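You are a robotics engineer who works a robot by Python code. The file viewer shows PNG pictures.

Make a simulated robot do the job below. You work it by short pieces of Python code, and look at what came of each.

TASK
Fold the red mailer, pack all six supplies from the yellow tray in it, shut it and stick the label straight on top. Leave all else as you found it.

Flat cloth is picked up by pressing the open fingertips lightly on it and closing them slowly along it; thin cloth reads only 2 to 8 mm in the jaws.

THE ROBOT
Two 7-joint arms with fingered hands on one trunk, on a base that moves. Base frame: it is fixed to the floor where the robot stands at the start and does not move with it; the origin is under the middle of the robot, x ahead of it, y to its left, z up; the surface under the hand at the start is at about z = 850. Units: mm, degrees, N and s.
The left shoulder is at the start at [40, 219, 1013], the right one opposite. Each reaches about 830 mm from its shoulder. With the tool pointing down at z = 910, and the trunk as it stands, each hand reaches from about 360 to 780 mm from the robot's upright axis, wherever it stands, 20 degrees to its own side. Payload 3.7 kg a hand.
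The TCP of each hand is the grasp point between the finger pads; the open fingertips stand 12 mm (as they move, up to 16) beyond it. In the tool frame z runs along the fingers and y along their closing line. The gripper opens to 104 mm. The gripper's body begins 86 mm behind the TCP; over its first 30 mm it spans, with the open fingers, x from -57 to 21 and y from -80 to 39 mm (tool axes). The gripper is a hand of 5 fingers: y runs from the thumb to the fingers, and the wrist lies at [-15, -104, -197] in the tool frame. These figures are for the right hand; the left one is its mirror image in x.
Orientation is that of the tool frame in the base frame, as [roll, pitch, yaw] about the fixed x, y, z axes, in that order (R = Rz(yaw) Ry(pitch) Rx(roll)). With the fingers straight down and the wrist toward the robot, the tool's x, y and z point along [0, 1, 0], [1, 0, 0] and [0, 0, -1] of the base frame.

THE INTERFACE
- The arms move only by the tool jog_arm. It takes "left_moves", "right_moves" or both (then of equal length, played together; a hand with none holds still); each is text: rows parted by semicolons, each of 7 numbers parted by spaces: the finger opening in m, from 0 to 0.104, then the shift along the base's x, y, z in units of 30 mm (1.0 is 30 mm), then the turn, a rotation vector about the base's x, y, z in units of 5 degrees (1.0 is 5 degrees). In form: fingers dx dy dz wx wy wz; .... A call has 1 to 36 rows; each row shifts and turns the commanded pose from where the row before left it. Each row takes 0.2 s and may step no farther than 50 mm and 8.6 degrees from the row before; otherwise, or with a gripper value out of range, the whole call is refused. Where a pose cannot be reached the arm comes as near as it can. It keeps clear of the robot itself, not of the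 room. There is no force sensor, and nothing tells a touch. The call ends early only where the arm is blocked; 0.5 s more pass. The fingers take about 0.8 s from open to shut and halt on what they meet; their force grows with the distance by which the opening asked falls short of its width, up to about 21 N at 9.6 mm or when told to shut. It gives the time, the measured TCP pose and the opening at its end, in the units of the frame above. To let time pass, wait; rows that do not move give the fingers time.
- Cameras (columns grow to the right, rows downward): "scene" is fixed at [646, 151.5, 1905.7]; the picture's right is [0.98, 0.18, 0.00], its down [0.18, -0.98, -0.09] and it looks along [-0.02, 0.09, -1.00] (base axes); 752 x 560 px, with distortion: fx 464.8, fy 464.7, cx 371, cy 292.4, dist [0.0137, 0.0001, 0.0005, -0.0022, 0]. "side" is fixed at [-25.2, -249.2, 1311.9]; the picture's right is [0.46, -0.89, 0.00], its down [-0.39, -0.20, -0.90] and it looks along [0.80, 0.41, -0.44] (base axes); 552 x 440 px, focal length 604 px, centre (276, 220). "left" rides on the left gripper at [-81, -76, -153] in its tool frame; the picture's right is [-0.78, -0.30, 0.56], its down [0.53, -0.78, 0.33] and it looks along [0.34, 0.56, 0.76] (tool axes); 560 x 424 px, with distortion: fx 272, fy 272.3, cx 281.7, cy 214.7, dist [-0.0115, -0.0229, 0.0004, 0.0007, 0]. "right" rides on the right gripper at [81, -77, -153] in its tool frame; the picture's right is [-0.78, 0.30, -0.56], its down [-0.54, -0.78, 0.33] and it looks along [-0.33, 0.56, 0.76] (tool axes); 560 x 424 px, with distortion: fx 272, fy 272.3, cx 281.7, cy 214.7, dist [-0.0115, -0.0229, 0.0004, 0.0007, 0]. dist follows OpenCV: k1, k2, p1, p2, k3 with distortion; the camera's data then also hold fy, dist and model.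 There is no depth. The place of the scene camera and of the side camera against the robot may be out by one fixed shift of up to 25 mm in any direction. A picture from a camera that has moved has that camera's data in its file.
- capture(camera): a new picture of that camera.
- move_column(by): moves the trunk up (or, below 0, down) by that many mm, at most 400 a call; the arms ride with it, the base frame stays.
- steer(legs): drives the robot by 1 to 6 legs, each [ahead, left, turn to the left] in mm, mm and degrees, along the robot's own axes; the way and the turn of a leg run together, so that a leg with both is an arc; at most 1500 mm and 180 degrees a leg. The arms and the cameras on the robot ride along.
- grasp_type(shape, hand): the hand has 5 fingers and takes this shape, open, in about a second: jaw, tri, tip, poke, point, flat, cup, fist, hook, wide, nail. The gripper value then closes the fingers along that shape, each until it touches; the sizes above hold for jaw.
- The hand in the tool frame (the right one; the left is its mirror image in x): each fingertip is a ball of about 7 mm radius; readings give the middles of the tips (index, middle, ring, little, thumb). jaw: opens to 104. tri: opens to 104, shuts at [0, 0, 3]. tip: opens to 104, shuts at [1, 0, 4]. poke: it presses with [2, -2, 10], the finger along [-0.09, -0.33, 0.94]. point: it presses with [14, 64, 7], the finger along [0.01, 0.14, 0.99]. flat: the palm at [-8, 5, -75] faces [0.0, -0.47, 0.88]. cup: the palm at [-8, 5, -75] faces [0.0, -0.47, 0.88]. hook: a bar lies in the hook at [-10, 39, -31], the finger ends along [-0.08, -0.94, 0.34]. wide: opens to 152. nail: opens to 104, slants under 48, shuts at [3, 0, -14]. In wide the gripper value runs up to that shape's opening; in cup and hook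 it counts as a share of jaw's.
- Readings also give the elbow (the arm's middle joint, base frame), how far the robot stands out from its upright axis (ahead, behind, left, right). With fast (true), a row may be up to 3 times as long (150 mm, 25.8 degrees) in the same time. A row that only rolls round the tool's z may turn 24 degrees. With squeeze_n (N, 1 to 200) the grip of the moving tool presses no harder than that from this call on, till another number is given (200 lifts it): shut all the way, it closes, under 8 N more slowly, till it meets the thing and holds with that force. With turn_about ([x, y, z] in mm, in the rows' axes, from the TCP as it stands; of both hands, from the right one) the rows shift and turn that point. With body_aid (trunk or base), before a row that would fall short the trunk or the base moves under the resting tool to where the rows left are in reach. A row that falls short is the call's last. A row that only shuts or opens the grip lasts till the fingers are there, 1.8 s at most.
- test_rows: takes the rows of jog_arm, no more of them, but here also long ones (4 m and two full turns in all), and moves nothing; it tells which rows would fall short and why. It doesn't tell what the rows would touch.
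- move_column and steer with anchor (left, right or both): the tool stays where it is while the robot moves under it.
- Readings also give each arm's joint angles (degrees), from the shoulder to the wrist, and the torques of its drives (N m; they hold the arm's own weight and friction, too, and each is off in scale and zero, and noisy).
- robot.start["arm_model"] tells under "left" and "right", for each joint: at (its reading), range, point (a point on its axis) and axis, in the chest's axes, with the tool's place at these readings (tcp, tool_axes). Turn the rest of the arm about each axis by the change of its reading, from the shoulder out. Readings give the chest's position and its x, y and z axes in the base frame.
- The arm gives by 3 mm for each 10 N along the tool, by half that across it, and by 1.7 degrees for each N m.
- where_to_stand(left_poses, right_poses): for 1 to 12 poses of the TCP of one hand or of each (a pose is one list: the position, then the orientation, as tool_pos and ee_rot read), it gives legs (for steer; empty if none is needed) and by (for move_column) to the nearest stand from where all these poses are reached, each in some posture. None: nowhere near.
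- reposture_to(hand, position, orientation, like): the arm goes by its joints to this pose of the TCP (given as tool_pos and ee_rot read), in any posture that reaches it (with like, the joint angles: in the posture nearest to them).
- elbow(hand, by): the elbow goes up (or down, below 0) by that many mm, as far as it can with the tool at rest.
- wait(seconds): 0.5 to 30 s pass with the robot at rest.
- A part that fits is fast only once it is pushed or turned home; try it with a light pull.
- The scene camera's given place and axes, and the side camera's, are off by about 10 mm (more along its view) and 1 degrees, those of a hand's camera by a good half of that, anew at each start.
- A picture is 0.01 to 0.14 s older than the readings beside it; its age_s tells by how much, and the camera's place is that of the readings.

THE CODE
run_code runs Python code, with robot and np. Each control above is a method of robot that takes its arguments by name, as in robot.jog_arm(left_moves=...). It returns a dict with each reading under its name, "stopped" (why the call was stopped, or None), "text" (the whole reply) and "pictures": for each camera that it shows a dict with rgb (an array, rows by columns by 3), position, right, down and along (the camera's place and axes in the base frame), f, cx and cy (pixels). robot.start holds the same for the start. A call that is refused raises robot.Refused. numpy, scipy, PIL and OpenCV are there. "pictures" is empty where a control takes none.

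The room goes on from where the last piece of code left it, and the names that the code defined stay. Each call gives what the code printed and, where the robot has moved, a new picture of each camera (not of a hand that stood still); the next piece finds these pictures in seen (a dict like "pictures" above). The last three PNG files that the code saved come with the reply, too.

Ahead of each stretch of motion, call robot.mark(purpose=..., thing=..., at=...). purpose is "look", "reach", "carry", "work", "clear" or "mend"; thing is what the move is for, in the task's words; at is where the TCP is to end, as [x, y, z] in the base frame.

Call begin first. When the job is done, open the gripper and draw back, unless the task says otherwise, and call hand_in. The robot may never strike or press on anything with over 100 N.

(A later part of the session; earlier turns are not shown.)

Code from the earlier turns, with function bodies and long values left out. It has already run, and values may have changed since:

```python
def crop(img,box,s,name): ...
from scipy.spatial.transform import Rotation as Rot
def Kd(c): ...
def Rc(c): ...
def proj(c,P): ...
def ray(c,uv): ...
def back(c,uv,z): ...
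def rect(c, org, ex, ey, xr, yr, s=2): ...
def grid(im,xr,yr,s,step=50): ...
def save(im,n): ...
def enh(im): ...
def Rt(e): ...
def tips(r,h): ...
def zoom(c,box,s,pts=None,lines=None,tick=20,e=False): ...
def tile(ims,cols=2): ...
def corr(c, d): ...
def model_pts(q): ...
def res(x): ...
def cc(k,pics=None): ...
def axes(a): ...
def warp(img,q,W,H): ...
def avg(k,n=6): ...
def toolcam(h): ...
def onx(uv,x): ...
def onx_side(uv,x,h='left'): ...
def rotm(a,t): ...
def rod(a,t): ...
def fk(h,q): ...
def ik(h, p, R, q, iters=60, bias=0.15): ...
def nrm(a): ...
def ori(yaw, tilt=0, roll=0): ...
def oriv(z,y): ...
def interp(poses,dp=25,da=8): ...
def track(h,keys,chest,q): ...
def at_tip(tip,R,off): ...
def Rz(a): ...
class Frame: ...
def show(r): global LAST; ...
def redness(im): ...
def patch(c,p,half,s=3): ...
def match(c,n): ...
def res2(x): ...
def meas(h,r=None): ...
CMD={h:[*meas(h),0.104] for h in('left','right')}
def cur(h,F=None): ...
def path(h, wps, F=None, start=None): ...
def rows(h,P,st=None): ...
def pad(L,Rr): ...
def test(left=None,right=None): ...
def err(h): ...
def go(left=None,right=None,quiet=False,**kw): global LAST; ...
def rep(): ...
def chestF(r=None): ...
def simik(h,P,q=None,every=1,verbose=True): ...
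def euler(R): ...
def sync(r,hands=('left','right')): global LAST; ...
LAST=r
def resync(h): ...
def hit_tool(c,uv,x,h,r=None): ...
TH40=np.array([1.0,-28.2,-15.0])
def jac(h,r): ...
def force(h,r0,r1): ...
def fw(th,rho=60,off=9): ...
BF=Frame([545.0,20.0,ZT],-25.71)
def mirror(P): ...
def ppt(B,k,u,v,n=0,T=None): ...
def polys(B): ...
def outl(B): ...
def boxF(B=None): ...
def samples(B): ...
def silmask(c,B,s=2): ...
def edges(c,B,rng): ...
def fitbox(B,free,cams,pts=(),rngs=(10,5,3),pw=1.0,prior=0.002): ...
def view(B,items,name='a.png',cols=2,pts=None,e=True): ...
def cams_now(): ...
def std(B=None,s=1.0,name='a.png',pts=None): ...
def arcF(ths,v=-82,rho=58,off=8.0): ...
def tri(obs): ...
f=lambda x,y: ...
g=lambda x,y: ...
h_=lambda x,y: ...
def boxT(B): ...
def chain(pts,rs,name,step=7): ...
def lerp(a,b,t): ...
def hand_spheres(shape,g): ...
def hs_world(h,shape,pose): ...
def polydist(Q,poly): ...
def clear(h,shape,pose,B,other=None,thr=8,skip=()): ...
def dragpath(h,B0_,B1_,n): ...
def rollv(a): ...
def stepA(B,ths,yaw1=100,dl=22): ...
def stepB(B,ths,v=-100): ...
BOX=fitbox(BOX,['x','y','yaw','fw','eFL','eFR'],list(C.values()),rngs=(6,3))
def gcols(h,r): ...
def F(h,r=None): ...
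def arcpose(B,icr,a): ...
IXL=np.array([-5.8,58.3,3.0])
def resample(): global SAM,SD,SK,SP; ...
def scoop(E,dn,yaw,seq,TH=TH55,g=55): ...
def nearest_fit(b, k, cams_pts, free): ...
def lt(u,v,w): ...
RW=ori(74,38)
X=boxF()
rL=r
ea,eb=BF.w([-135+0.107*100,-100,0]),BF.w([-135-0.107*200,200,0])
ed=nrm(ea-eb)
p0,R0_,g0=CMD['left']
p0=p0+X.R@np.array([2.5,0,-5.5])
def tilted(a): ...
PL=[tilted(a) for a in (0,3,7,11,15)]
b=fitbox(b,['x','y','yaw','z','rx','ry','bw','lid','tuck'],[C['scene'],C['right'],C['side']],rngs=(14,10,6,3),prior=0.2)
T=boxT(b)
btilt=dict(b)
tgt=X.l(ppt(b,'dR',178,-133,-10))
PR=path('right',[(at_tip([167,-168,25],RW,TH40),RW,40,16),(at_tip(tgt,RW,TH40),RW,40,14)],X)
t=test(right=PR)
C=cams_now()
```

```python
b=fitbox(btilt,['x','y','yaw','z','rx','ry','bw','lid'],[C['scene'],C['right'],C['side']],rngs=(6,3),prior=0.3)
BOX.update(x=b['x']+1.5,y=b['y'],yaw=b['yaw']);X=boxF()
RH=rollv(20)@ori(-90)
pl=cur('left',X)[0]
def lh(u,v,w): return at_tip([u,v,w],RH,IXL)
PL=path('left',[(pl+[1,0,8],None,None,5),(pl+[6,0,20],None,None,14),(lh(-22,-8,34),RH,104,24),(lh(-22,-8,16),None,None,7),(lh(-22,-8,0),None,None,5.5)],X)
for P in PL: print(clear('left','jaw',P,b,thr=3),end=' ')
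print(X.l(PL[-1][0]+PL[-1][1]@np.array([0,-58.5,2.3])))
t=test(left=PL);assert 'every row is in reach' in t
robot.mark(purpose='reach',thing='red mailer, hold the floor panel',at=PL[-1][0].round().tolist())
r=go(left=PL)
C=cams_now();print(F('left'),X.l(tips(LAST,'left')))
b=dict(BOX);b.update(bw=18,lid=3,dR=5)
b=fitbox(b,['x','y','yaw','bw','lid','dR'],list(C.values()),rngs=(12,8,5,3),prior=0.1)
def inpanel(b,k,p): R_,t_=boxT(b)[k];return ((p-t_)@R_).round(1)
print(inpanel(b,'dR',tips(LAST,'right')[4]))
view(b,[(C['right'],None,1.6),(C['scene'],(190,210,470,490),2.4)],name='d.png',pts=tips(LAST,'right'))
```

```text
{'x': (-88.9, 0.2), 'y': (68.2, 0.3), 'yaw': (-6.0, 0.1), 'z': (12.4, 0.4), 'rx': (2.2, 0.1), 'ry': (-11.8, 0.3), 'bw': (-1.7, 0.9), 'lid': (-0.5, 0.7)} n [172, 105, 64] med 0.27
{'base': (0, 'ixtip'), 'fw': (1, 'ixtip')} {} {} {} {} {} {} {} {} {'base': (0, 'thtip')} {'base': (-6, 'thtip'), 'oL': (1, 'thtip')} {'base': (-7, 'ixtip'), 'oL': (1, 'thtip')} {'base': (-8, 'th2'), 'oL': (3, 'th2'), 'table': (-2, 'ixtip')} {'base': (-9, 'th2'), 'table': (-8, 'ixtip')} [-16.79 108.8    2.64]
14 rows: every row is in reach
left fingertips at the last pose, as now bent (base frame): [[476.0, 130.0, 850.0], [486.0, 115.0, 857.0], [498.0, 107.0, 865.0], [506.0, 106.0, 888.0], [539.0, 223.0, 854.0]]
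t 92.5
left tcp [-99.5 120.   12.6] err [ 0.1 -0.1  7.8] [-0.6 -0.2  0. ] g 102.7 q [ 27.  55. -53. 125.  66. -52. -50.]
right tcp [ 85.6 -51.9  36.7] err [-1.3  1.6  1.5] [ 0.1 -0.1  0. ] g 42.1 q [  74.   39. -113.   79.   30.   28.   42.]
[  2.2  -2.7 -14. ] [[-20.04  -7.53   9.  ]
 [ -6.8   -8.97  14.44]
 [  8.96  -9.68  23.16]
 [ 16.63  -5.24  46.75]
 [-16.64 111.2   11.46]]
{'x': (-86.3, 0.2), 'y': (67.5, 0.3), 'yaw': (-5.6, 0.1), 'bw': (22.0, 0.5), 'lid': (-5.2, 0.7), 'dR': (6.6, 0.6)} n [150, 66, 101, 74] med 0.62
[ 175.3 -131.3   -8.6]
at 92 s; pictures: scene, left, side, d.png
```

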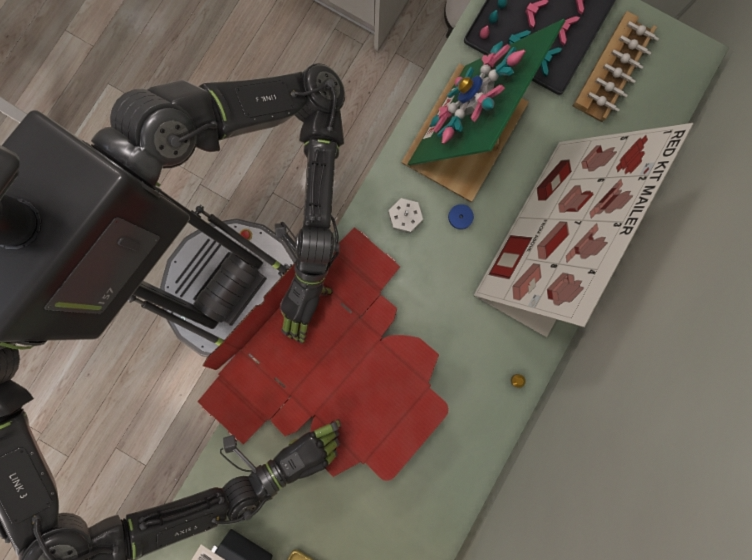

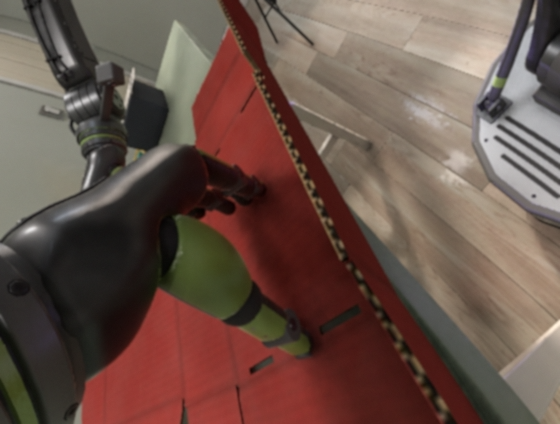

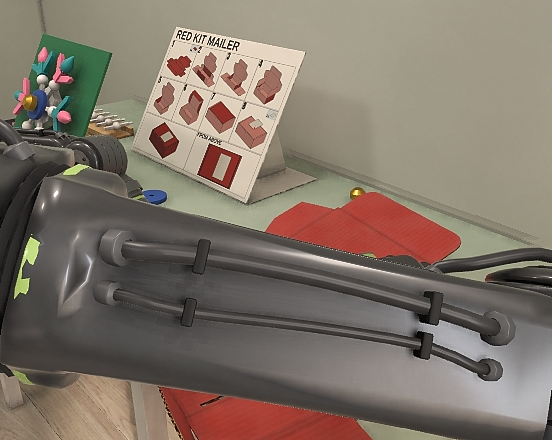

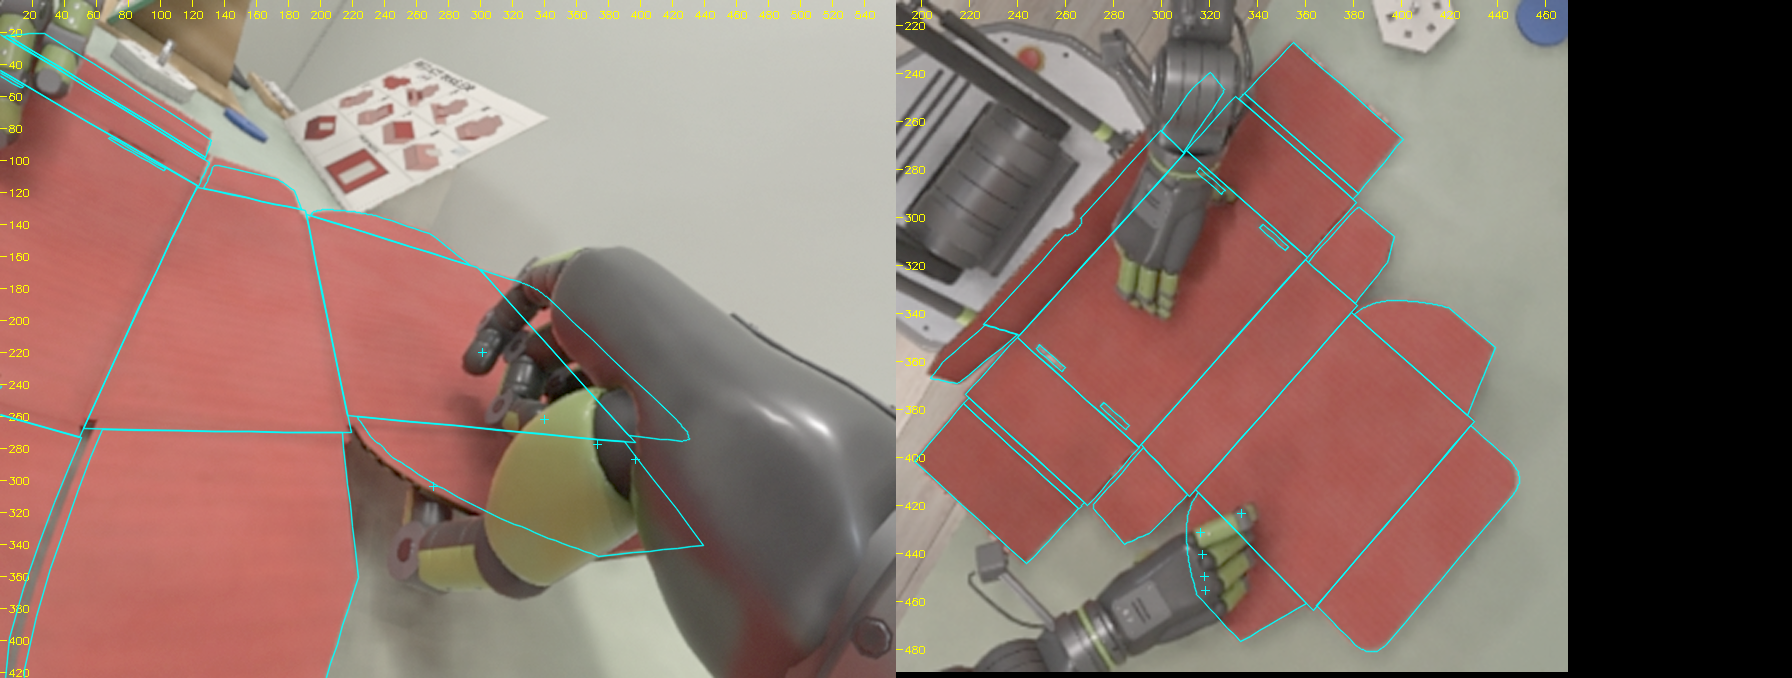

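```python
b2=dict(b);b2.update(z=1,ry=-1)
b2=fitbox(b2,['x','y','yaw','z','ry','rx','bw','lid','dR'],list(C.values()),rngs=(5,3),prior=0.1)
BOX.update(x=b2['x'],y=b2['y'],yaw=b2['yaw']);X=boxF()
def stepA2(B,ths,back=False):
    X=boxF(B);out=[]
    for th_ in ths:
        Fv=231*(th_ if th_<20 else .4*th_+12)/100
        b=dict(B);b.update(bw=th_,lid=Fv*29/215-5*np.cos(np.radians(th_)),dR=Fv*21/138)
        if back: t_=max(0,(th_-45)/53);b.update(lid=16*t_-3,dR=18*t_)
        t=np.clip((th_-20)/65,0,1)
        p=X.l(ppt(b,'dR',176.5+t,-131+3*t,-9))
        R=rollv((th_+b['lid'])-(17+13*t))@ori(74+26*t,38)
        out.append(((X.w(at_tip(p,R,TH40)),X.R@R,0.04),b))
    return out
A=stepA2(BOX,np.linspace(25,98,14))
Lh=('left','jaw',(*meas('left'),0.104))
for P,bb in A[::2]+A[-1:]: print(round(bb['bw']),round(bb['lid']),round(bb['dR']),clear('right','nail',P,bb,Lh),clear('left','jaw',Lh[2],bb,skip=('ixtip','thtip','midtip','ringtip','ix2','th2','mid2','ring2')))
PR=[a[0] for a in A]
print([round(np.degrees(Rot.from_matrix(q[1]@p[1].T).magnitude()),1) for p,q in zip([CMD['right']]+PR,PR)])
o=simik('right',PR,every=3);t=test(right=PR)
```

```text
{'x': (-88.2, 0.2), 'y': (67.2, 0.3), 'yaw': (-5.4, 0.1), 'z': (4.0, 0.3), 'ry': (0.2, 0.2), 'rx': (0.5, 0.1), 'bw': (17.0, 0.6), 'lid': (0.5, 0.7), 'dR': (9.0, 0.8)} n [178, 65, 101, 87] med 0.38
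25 2 8 {'dR': (0, 'thtip')} {}
36 4 9 {'dR': (0, 'thtip')} {}
47 6 11 {'dR': (0, 'th1')} {}
59 8 12 {'dR': (-1, 'th1')} {}
70 11 14 {'dR': (-2, 'th1')} {}
81 13 16 {'dR': (-3, 'th1')} {}
92 15 17 {'dR': (-3, 'th1')} {}
98 17 18 {'dR': (-3, 'th1')} {}
[np.float64(9.7), np.float64(5.9), np.float64(5.9), np.float64(5.9), np.float64(6.0), np.float64(6.0), np.float64(6.0), np.float64(6.1), np.float64(6.1), np.float64(6.1), np.float64(6.1), np.float64(6.2), np.float64(6.8), np.float64(6.8)]
0 [ 78. -51.  46.] [  67.   42. -100.   82.   16.   26.   42.] 0.0 0.0 [-183. -417.  270.] [  10. -246.  131.]
3 [ 57. -47.  74.] [ 59.  47. -87.  91.  -6.  25.  42.] 0.0 0.0 [-211. -436.  252.] [ -12. -246.  151.]
6 [ 28. -43.  92.] [ 54.  51. -81. 101. -20.  22.  36.] 0.0 0.0 [-232. -452.  247.] [ -43. -242.  168.]
9 [ -5. -40. 100.] [ 51.  54. -79. 111. -34.  17.  31.] 0.0 0.0 [-251. -465.  247.] [ -83. -234.  178.]
12 [-37. -37.  98.] [ 42.  57. -76. 119. -48.   9.  20.] 0.0 0.0 [-278. -473.  233.] [-134. -226.  166.]
13 [-47. -36.  95.] [ 34.  56. -71. 120. -50.   7.  12.] 0.0 0.0 [-296. -473.  216.] [-151. -225.  154.]
14 rows: every row is in reach
right fingertips at the last pose, as now bent (base frame): [[469.0, 35.0, 945.0], [443.0, 0.0, 963.0], [437.0, -2.0, 981.0], [433.0, -3.0, 993.0], [476.0, -22.0, 948.0]]
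at 92 s; pictures: scene, side
```

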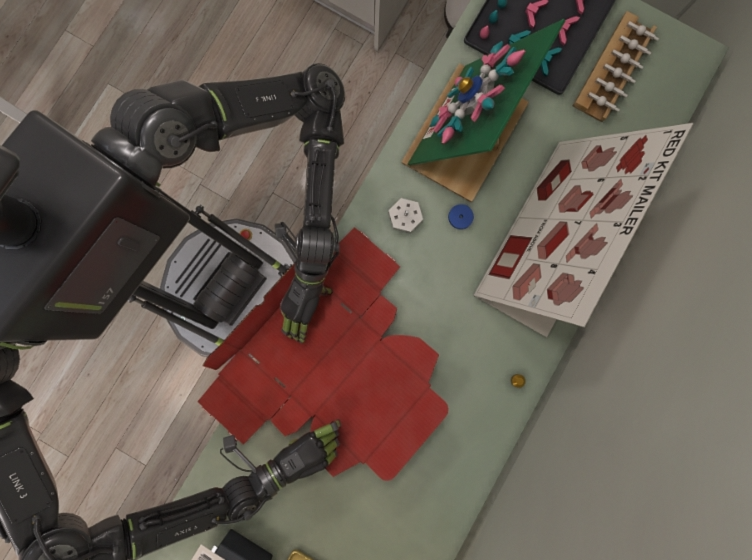

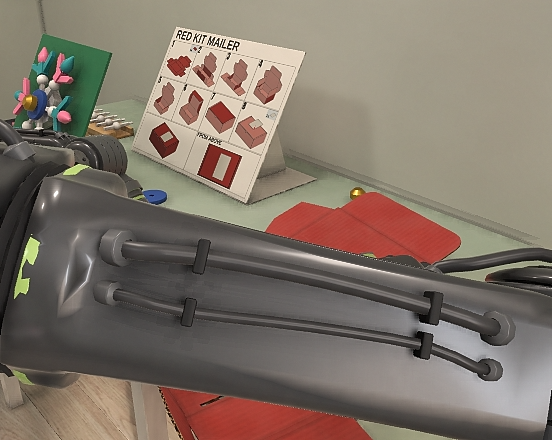

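```python
def densify(h,P,dp=45,da=8.3):
    out=[];p0,R0_,g0=CMD[h]
    for p,R,g in P:
        rv=Rot.from_matrix(R@R0_.T).as_rotvec();n=int(max(1,np.ceil(np.linalg.norm(p-p0)/dp),np.ceil(np.degrees(np.linalg.norm(rv))/da)))
        for i in range(1,n+1): out.append((p0+(p-p0)*i/n,Rot.from_rotvec(rv*i/n).as_matrix()@R0_,g0+(g-g0)*i/n))
        p0,R0_,g0=p,R,g
    return out
PL=path('left',[(cur('left')[0]+[0,0,-3.5],None,None,5)])
robot.mark(purpose='work',thing='red mailer, raise the back wall and lid',at=PR[-1][0].round().tolist())
r=go(left=PL,right=densify('right',PR[:8]))
C=cams_now();b=dict(A[7][1])
b=fitbox(b,['x','y','yaw','bw','lid','dR','tuck'],list(C.values()),rngs=(14,9,5,3),prior=0.1)
print(inpanel(b,'dR',tips(LAST,'right')[4]),F('left'))
std(b,name='e.png',pts=tips(LAST,'right'))
```

```text
t 94.8
left tcp [-97.8 120.3  10.6] err [1.9 0.2 9.3] [-0.7 -0.3  0.1] g 98.1 q [ 27.  55. -53. 124.  66. -51. -50.]
right tcp [ 19.1 -41.5  97.3] err [1.7 0.7 1.3] [ 0.1 -0.1 -0. ] g 42.1 q [  70.   52. -101.  104.   14.   19.    1.]
{'x': (-88.7, 0.1), 'y': (66.5, 0.3), 'yaw': (-5.9, 0.1), 'bw': (67.5, 0.4), 'lid': (0.7, 0.7), 'dR': (9.4, 0.8), 'tuck': (2.4, 1.3)} n [146, 85, 105, 55] med 0.47
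[ 176.  -127.3   -9.1] [  1.9  -4.  -18.7]
at 95 s; pictures: scene, right, left, side, e.png
```

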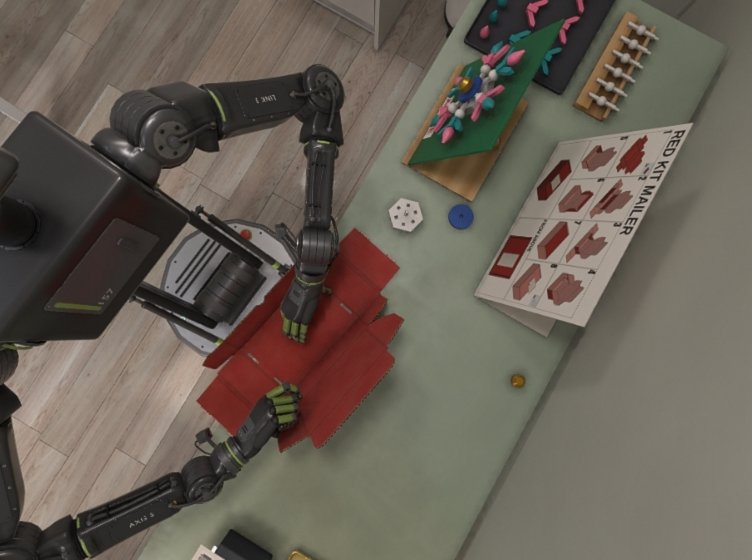

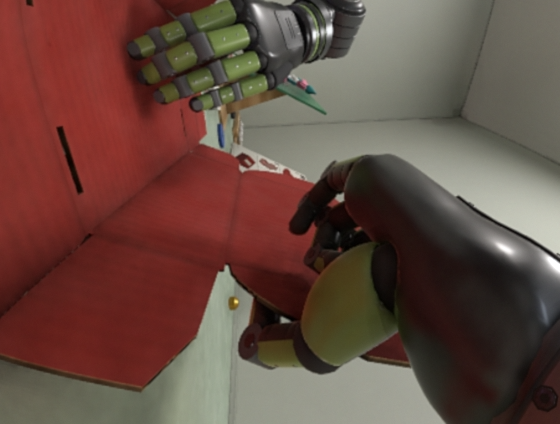

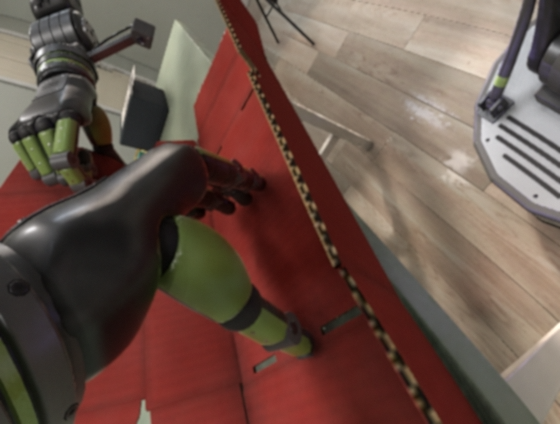

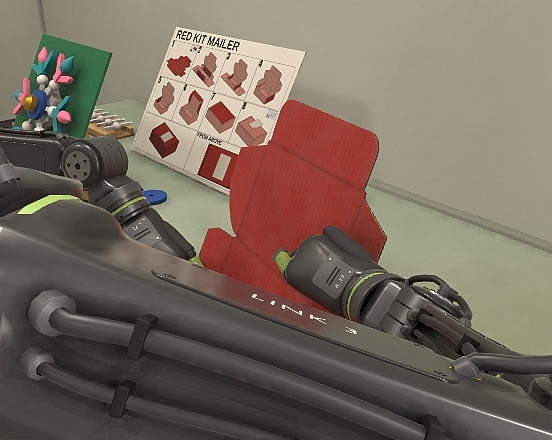

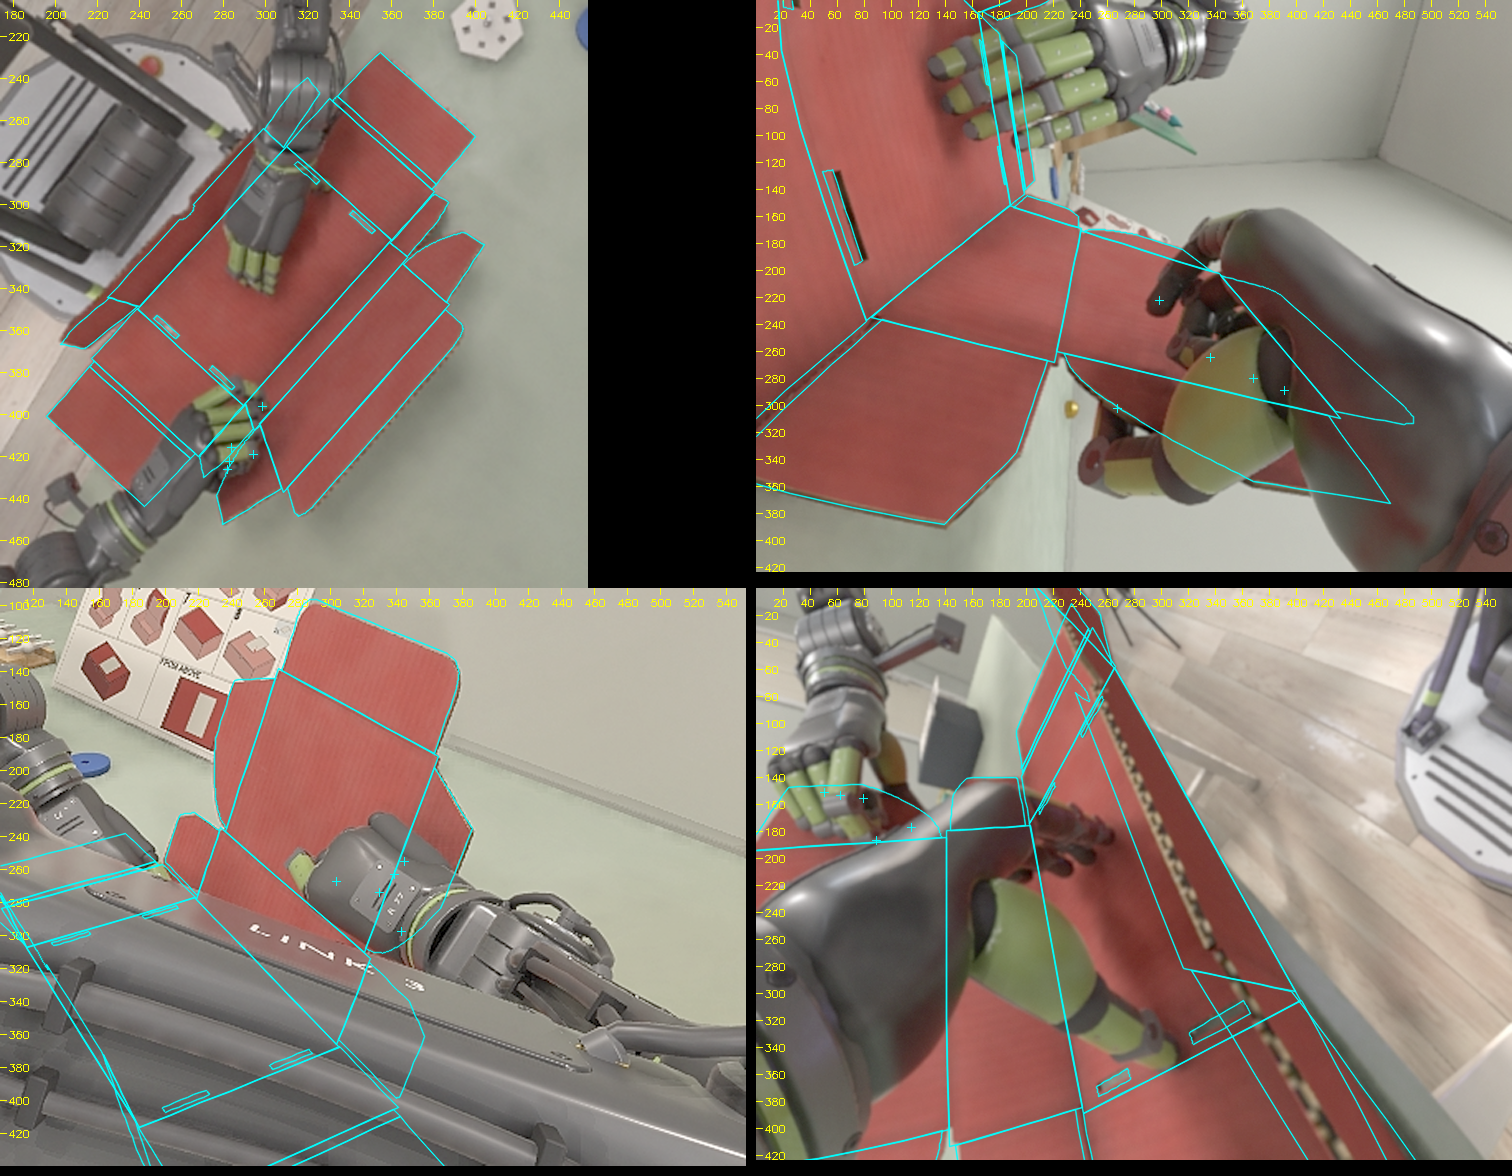

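```python
b=fitbox(b,['x','y','yaw','bw','lid','dR','tuck','fw','eFL','eFR'],list(C.values()),pts=[(C['left'],'fw',-147.7,115.7,(339,264)),(C['left'],'fw',-147.7,10,(256,70))],rngs=(8,4,3),prior=0.1)
BOX=dict(b);BOX.update(tuck=0);X=boxF()
def stepA3(B,ths,lam=None):
    X=boxF(B);out=[]
    for th_ in ths:
        t=np.clip((th_-67)/68,0,1)
        b=dict(B);b.update(bw=th_,lid=1+5*t if lam is None else lam(th_),dR=10+7*t)
        p=X.l(ppt(b,'dR',176-2*t,-127.5+t,-9))
        R=rollv(48+44*t)@ori(92+16*t,38+16*min(1,1.5*t))
        out.append(((X.w(at_tip(p,R,TH40)),X.R@R,0.04),b))
    return out
A=stepA3(BOX,np.linspace(73,135,12))
pL,RL,_=cur('left',X);ix=pL+RL@IXL
PL=path('left',[(at_tip(ix+[-1.3*i/2,0,0],rollv(4.4*i)@RL,IXL),rollv(4.4*i)@RL,104,20) for i in range(1,6)],X)
Lh=('left','jaw',(PL[-1][0]+[0,0,9],PL[-1][1],0.104))
for P,bb in A[::2]+A[-1:]: print(round(bb['bw']),clear('right','nail',P,bb,Lh),clear('left','jaw',Lh[2],bb,skip=('ixtip','thtip','ix2','th2')))
PR=densify('right',[a[0] for a in A]);print(len(PR))
o=simik('right',PR,every=4);o=simik('left',PL,every=4);t=test(left=PL,right=PR)
```

```text
{'x': (-88.6, 0.1), 'y': (66.2, 0.3), 'yaw': (-5.8, 0.1), 'bw': (67.4, 0.4), 'lid': (0.9, 0.7), 'dR': (9.7, 0.8), 'tuck': (2.4, 1.2), 'fw': (69.1, 0.2), 'eFL': (-8.9, 10.0), 'eFR': (-9.0, 0.6)} n [145, 86, 105, 58] med 0.38
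73 {'dR': (-2, 'th1')} {'base': (6, 'midtip'), 'fw': (0, 'palm0')}
84 {'dR': (-1, 'th1')} {'base': (6, 'midtip'), 'fw': (0, 'palm0')}
96 {'dR': (-4, 'lit2')} {'base': (6, 'midtip'), 'fw': (0, 'palm0')}
107 {'dR': (-9, 'palm0')} {'base': (6, 'midtip'), 'fw': (0, 'palm0')}
118 {'lid': (6, 'lit1'), 'dR': (-15, 'palm0')} {'base': (6, 'midtip'), 'fw': (0, 'palm0')}
129 {'lid': (1, 'lit1'), 'dR': (-15, 'palmtip')} {'base': (6, 'midtip'), 'fw': (0, 'palm0'), 'lid': (6, 'palmtip')}
135 {'lid': (-1, 'lit1'), 'dR': (-13, 'palm0')} {'base': (6, 'midtip'), 'fw': (0, 'palm0'), 'lid': (-11, 'palmtip'), 'tuck': (-5, 'wrist0'), 'dL': (-6, 'wrist0')}
12
0 [  5. -41.  98.] [ 65.  53. -97. 105.   5.  20.   4.] 0.0 0.0 [-224. -460.  283.] [ -64. -241.  171.]
4 [-40. -38. 101.] [ 53.  56. -84. 110. -18.  26.   6.] 0.0 0.0 [-256. -471.  257.] [ -92. -246.  166.]
8 [-81. -35.  84.] [ 44.  58. -79. 115. -35.  27.   4.] 0.0 0.0 [-278. -477.  242.] [-123. -243.  157.]
11 [-104.  -33.   62.] [ 39.  58. -79. 120. -51.  20.   3.] 0.0 0.0 [-293. -480.  232.] [-159. -234.  143.]
0 [-101.  120.    2.] [ 24.  55. -54. 125.  60. -47. -50.] 0.0 0.0 [-327.  470.  200.] [-157.  231.  187.]
4 [-105.  121.    3.] [  9.  58. -50. 130.  34. -32. -47.] 0.0 0.0 [-375.  480.  197.] [-214.  237.  159.]
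12 rows: every row is in reach
left fingertips at the last pose, as now bent (base frame): [[467.0, 124.0, 847.0], [481.0, 119.0, 859.0], [489.0, 113.0, 872.0], [489.0, 116.0, 896.0], [535.0, 227.0, 853.0]]
right fingertips at the last pose, as now bent (base frame): [[413.0, 56.0, 908.0], [396.0, 19.0, 932.0], [391.0, 17.0, 950.0], [388.0, 17.0, 962.0], [433.0, 4.0, 916.0]]
at 95 s; pictures: scene, side
```

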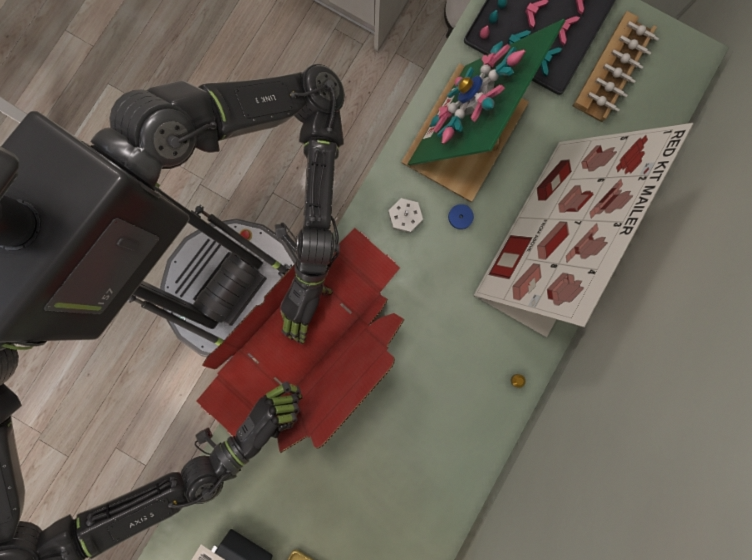

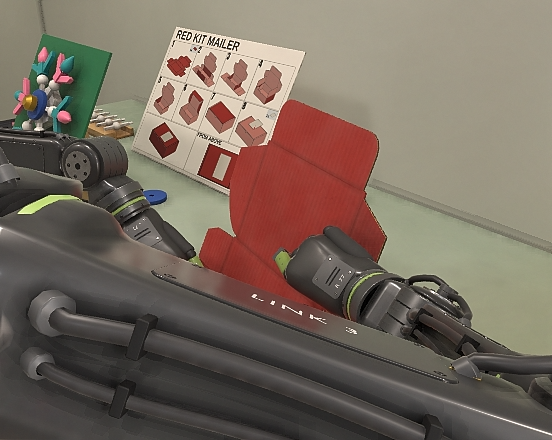

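```python
from scipy.optimize import minimize
PL=path('left',[(at_tip(ix+[-0.6*i,0,0],rollv(4.75*i)@RL,IXL),rollv(4.75*i)@RL,104,20) for i in range(1,5)],X)
Lh=('left','jaw',(PL[-1][0]+[0,0,9],PL[-1][1],0.104))
def poseA(th_,x,lam):
    b=dict(BOX);t=np.clip((th_-67)/68,0,1);b.update(bw=th_,lid=lam,dR=10+8*t)
    p=X.l(ppt(b,'dR',175,-127,-9));R=rollv(x[0])@ori(x[1],x[2]);return (X.w(at_tip(p,R,TH40)),X.R@R,0.04),b
best={}
for th_,lam in((100,3),(118,3),(135,-4)):
    res_=[]
    for ro in range(int(th_-50),int(th_-5),5):
        for ya in (84,90,96,102,108):
            for ti in (32,40,48):
                P,bb=poseA(th_,(ro,ya,ti),lam);c=clear('right','nail',P,bb,None,thr=30,skip=('thtip','th2','th1'))
                res_.append((min([v[0] for v in c.values()]+[30]),ro,ya,ti))
    res_.sort(reverse=True);print(th_,res_[:8])
    P,bb=poseA(th_,res_[0][1:],lam);print(clear('right','nail',P,bb,Lh,thr=15),clear('left','jaw',Lh[2],bb,skip=('ixtip','thtip','ix2','th2')))
```

```text
100 [(7, 85, 96, 48), (6, 90, 102, 32), (6, 90, 96, 48), (6, 85, 96, 32), (5, 90, 102, 48), (5, 85, 96, 40), (5, 80, 90, 32), (4, 90, 102, 40)]
{'lid': (14, 'thtip'), 'dR': (0, 'thtip'), 'iR': (12, 'cam'), 'table': (12, 'cam')} {'base': (5, 'midtip'), 'fw': (6, 'palm0')}
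118 [(4, 103, 102, 48), (3, 98, 102, 48), (1, 108, 108, 48), (1, 108, 102, 48), (0, 108, 108, 40), (0, 103, 108, 48), (0, 103, 108, 32), (0, 98, 108, 48)]
{'lid': (14, 'thtip'), 'dR': (0, 'thtip'), 'iR': (6, 'cam'), 'table': (8, 'cam')} {'base': (5, 'midtip'), 'fw': (6, 'palm0')}
135 [(3, 125, 108, 48), (2, 120, 108, 48), (1, 115, 108, 48), (0, 120, 96, 40), (0, 110, 108, 48), (0, 105, 108, 48), (-1, 115, 96, 40), (-1, 105, 90, 48)]
{'base': (3, 'ix1'), 'fw': (7, 'ring0'), 'lid': (14, 'thtip'), 'eFR': (3, 'ring0'), 'dR': (0, 'thtip'), 'oR': (4, 'ix0'), 'iR': (3, 'cam'), 'table': (3, 'cam')} {'base': (5, 'midtip'), 'fw': (6, 'palm0'), 'lid': (0, 'palmtip'), 'dL': (7, 'palm0')}
at 95 s; pictures: none, as the robot has not moved
```

```python
def poseA(th_,x,lam,uv=(175,-127)):
    b=dict(BOX);t=np.clip((th_-67)/68,0,1);b.update(bw=th_,lid=lam,dR=10+8*t)
    p=X.l(ppt(b,'dR',*uv,-9));R=rollv(x[0])@ori(x[1],x[2]);return (X.w(at_tip(p,R,TH40)),X.R@R,0.04),b
for uv in((175,-127),(183,-133)):
  for th_,lam in((133,-2),):
    res_=[]
    for ro in range(100,131,5):
        for ya in (92,98,104,110,116):
            for ti in (40,48,56):
                P,bb=poseA(th_,(ro,ya,ti),lam,uv);c=clear('right','nail',P,bb,None,thr=30,skip=('thtip','th2'))
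                res_.append((min([v[0]+{'table':-6,'iR':10,'oR':4,'sR':8}.get(k,0) for k,v in c.items()]+[30]),ro,ya,ti))
    res_.sort(reverse=True);print(th_,uv,res_[:8])
    for r_ in res_[:3]:
        P,bb=poseA(th_,r_[1:],lam,uv);print(clear('right','nail',P,bb,Lh,thr=15))
```

```text
133 (175, -127) [(4, 120, 110, 56), (4, 115, 110, 56), (3, 125, 110, 56), (2, 110, 104, 48), (1, 120, 116, 56), (1, 115, 116, 56), (1, 110, 110, 56), (1, 110, 92, 40)]
{'base': (10, 'ix1'), 'lid': (14, 'thtip'), 'eFR': (9, 'ring0'), 'dR': (0, 'thtip'), 'oR': (12, 'ix0'), 'table': (12, 'cam')}
{'fw': (15, 'ix0'), 'lid': (14, 'thtip'), 'eFR': (10, 'mid0'), 'dR': (0, 'thtip')}
{'base': (5, 'ix1'), 'lid': (14, 'thtip'), 'eFR': (8, 'ring0'), 'dR': (0, 'thtip'), 'oR': (6, 'ix0'), 'table': (9, 'cam')}
133 (183, -133) [(5, 120, 110, 56), (5, 115, 110, 56), (4, 125, 110, 56), (4, 110, 98, 48), (3, 130, 110, 56), (3, 110, 104, 48), (2, 125, 116, 56), (2, 120, 116, 56)]
{'fw': (12, 'ix1'), 'eFR': (6, 'ring0'), 'dR': (0, 'thtip')}
{'fw': (11, 'ix1'), 'eFR': (6, 'mid0'), 'dR': (0, 'thtip')}
{'base': (9, 'ix1'), 'fw': (15, 'ix1'), 'eFR': (5, 'ring0'), 'dR': (0, 'thtip'), 'oR': (10, 'ix1')}
at 95 s; pictures: none, as the robot has not moved
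```

```python
def parA(th_): return [np.interp(th_,[67,100,133],v) for v in([48,85,113],[92,98,109],[38,48,55])]
ths=np.linspace(72,133,12)
A=[poseA(t,parA(t),np.interp(t,[67,120,133],[1,4,0]),(177.5,-128.5)) for t in ths]
for P,bb in A[::3]+A[-1:]: print(round(bb['bw']),clear('right','nail',P,bb,Lh,skip=('thtip','th2')))
PR=densify('right',[a[0] for a in A]);o=simik('right',PR,every=5)
t=test(left=PL,right=PR);assert 'every row is in reach' in t
robot.mark(purpose='work',thing='red mailer, crease the back wall over',at=PR[-1][0].round().tolist())
r=go(left=PL,right=PR)
C=cams_now();b=dict(A[-1][1])
b=fitbox(b,['x','y','yaw','bw','lid','dR','tuck'],list(C.values()),rngs=(14,9,5,3),prior=0.1)
print(inpanel(b,'dR',tips(LAST,'right')[4]),F('left'))
std(b,name='e.png',pts=tips(LAST,'right'))
```

```text
72 {'dR': (-3, 'th1')}
89 {'dR': (0, 'th1')}
105 {'dR': (2, 'th1')}
122 {'dR': (3, 'littip')}
133 {'eFR': (8, 'mid0'), 'dR': (3, 'littip')}
0 [  8. -43.  99.] [ 64.  53. -96. 106.   6.  19.   1.] 0.0 0.0 [-227. -461.  280.] [ -67. -241.  170.]
5 [-48. -39.  99.] [ 43.  57. -78. 113. -19.  22. -16.] 0.0 0.0 [-279. -475.  236.] [-119. -245.  148.]
10 [-93. -36.  71.] [ 38.  59. -80. 120. -43.  14. -21.] 0.0 0.0 [-298. -482.  232.] [-169. -236.  136.]
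11 [-99. -36.  63.] [ 38.  59. -83. 121. -49.  11. -21.] 0.0 0.0 [-299. -482.  232.] [-178. -234.  132.]
12 rows: every row is in reach
left fingertips at the last pose, as now bent (base frame): [[468.0, 124.0, 847.0], [482.0, 119.0, 858.0], [491.0, 112.0, 871.0], [492.0, 114.0, 895.0], [536.0, 226.0, 853.0]]
right fingertips at the last pose, as now bent (base frame): [[418.0, 49.0, 899.0], [395.0, 16.0, 924.0], [385.0, 18.0, 940.0], [378.0, 21.0, 950.0], [435.0, 1.0, 923.0]]
t 97.6
left tcp [-101.7  118.7   13. ] err [ 2.1 -1.8 10.4] [-1.8 -0.6 -0.6] g 95.6 q [ 13.  59. -51. 131.  41. -33. -48.]
right tcp [-99.5 -34.4  64.9] err [-0.8  1.9  1.9] [-0.1 -0.1  0.2] g 42.2 q [ 48.  60. -95. 122. -19.   7. -48.]
{'x': (-90.0, 0.2), 'y': (66.6, 0.4), 'yaw': (-5.9, 0.1), 'bw': (132.2, 0.5), 'lid': (0.8, 0.8), 'dR': (-2.9, 1.5), 'tuck': (-0.6, 0.9)} n [187, 149, 66, 61] med 0.41
[ 175.3 -130.    -1.2] [ -0.5  -0.7 -15.9]
at 98 s; pictures: scene, right, left, side, e.png
```

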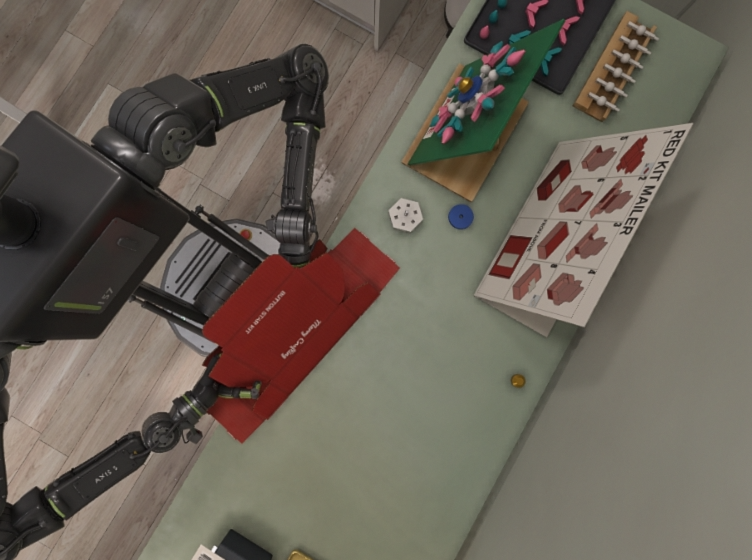

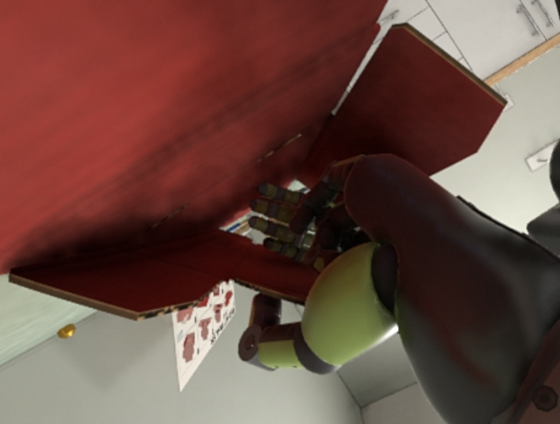

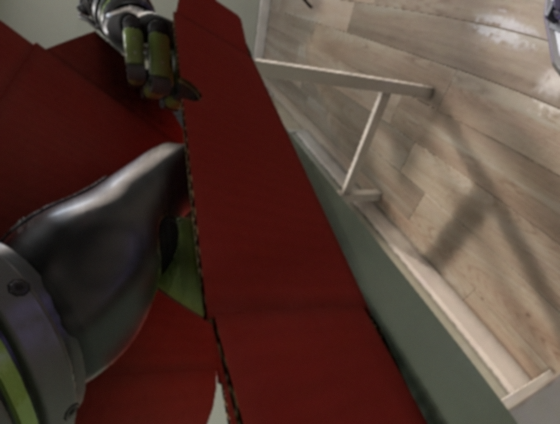

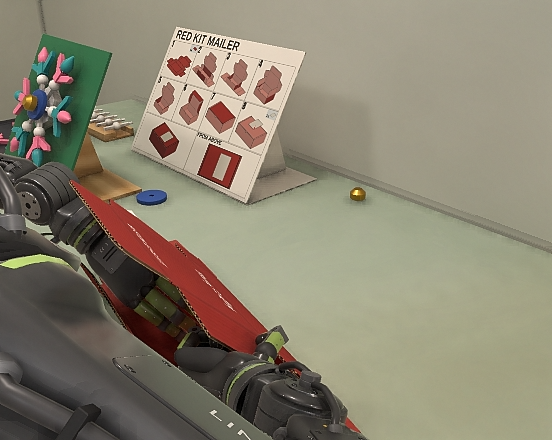

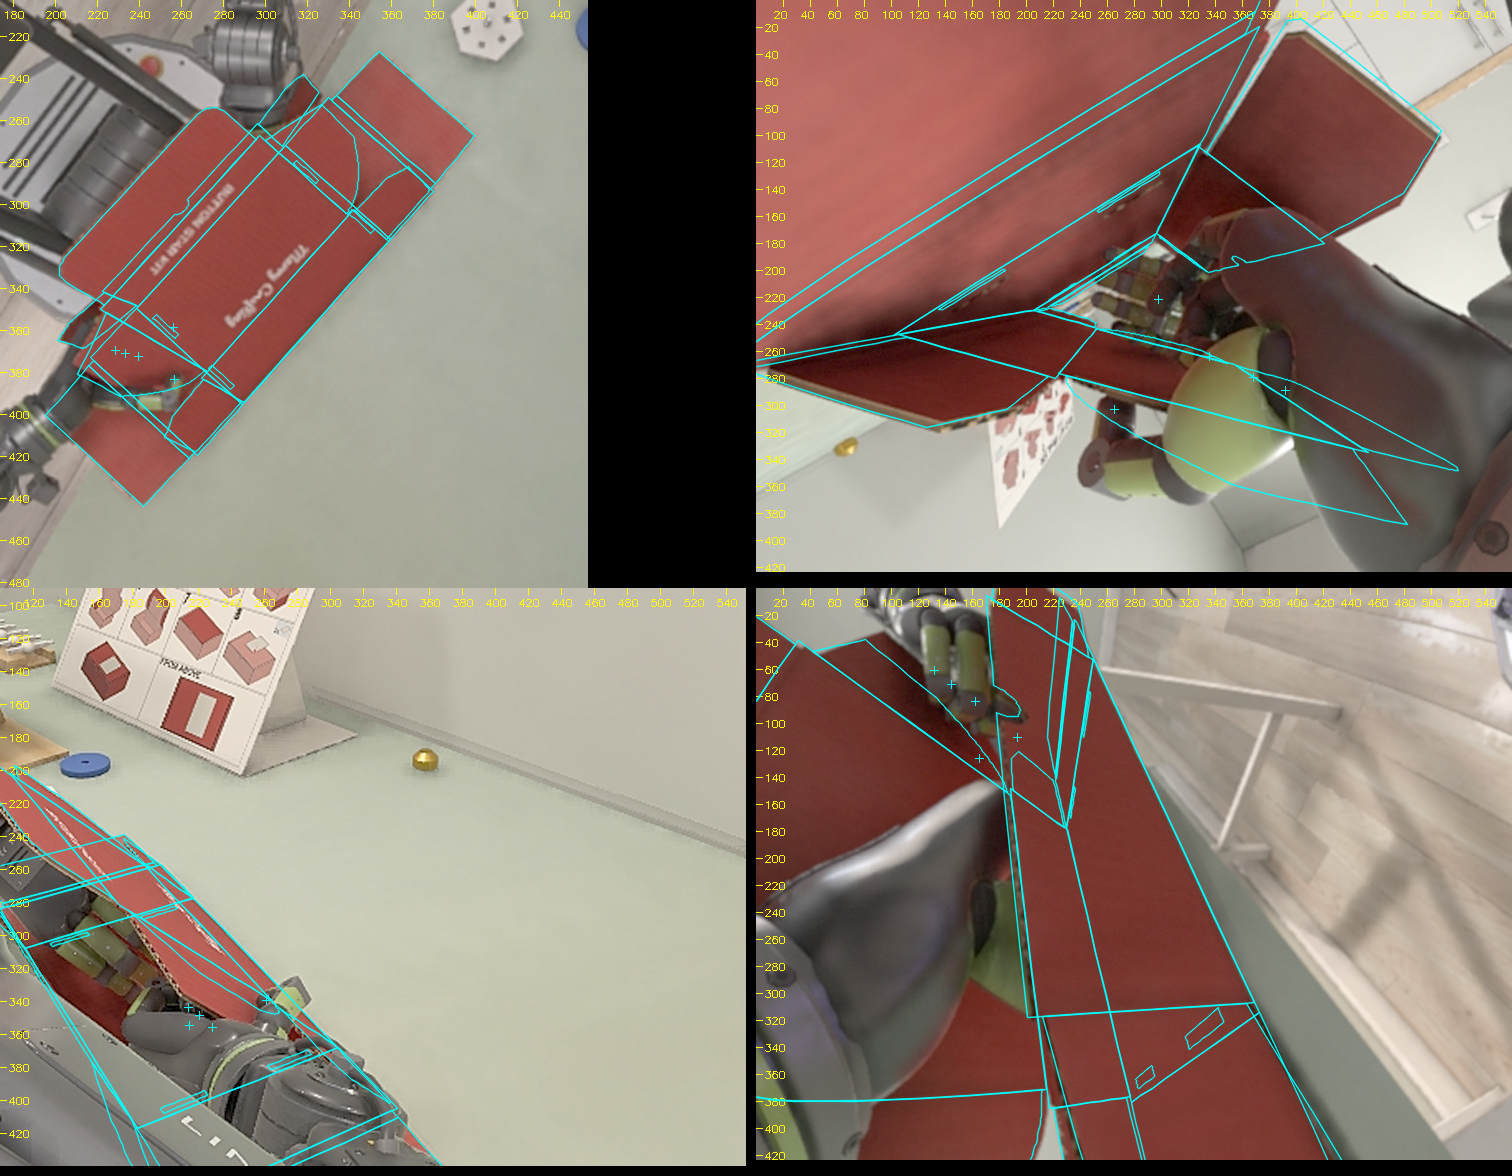

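```python
r=robot.wait(seconds=8);LAST=r
def parB(th_): return [np.interp(th_,[55,67,100,133],v) for v in([36,48,85,113],[90,92,98,109],[36,38,48,55])]
A2=[poseA(t,parB(t),1,(177,-128.5)) for t in np.linspace(125,58,10)]
PR=densify('right',[a[0] for a in A2])
PL=path('left',[(at_tip(ix+[-0.6*i,0,0],rollv(4.75*i)@RL,IXL),rollv(4.75*i)@RL,104,20) for i in (4,4,4,3,2,1,0)],X)
t=test(left=PL,right=PR);assert 'every row is in reach' in t
robot.mark(purpose='clear',thing='red mailer, back wall',at=PR[-1][0].round().tolist())
r=go(left=PL,right=PR)
C=cams_now();b=dict(BOX);b.update(bw=66,lid=0,dR=5)
b=fitbox(b,['x','y','yaw','bw','lid','dR','tuck'],list(C.values()),rngs=(14,9,5,3),prior=0.1)
print(inpanel(b,'dR',tips(LAST,'right')[4]),F('left'))
std(b,name='e.png',pts=tips(LAST,'right'))
```

```text
14 rows: every row is in reach
left fingertips at the last pose, as now bent (base frame): [[472.0, 124.0, 848.0], [486.0, 116.0, 853.0], [498.0, 107.0, 862.0], [506.0, 106.0, 885.0], [539.0, 223.0, 852.0]]
right fingertips at the last pose, as now bent (base frame): [[546.0, -12.0, 959.0], [525.0, -52.0, 971.0], [529.0, -64.0, 986.0], [532.0, -70.0, 996.0], [538.0, -61.0, 932.0]]
t 111.3
left tcp [-100.3  118.4   10.8] err [-0.7 -1.7  9.5] [-1.1 -0.1  0. ] g 93.1 q [ 28.  55. -54. 124.  66. -51. -50.]
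right tcp [ 31.  -44.9  88.4] err [-1.5 -0.2  0.6] [0.2 0.1 0.2] g 41.7 q [  74.   50. -106.  100.   17.   21.   10.]
{'x': (-88.9, 0.1), 'y': (66.2, 0.3), 'yaw': (-5.6, 0.1), 'bw': (63.6, 0.5), 'lid': (-2.8, 0.8), 'dR': (5.2, 0.8), 'tuck': (1.9, 1.4)} n [143, 94, 110, 61] med 0.33
[ 176.5 -129.5  -13. ] [  3.3  -1.8 -18.8]
at 112 s; pictures: scene, right, left, side, e.png
```

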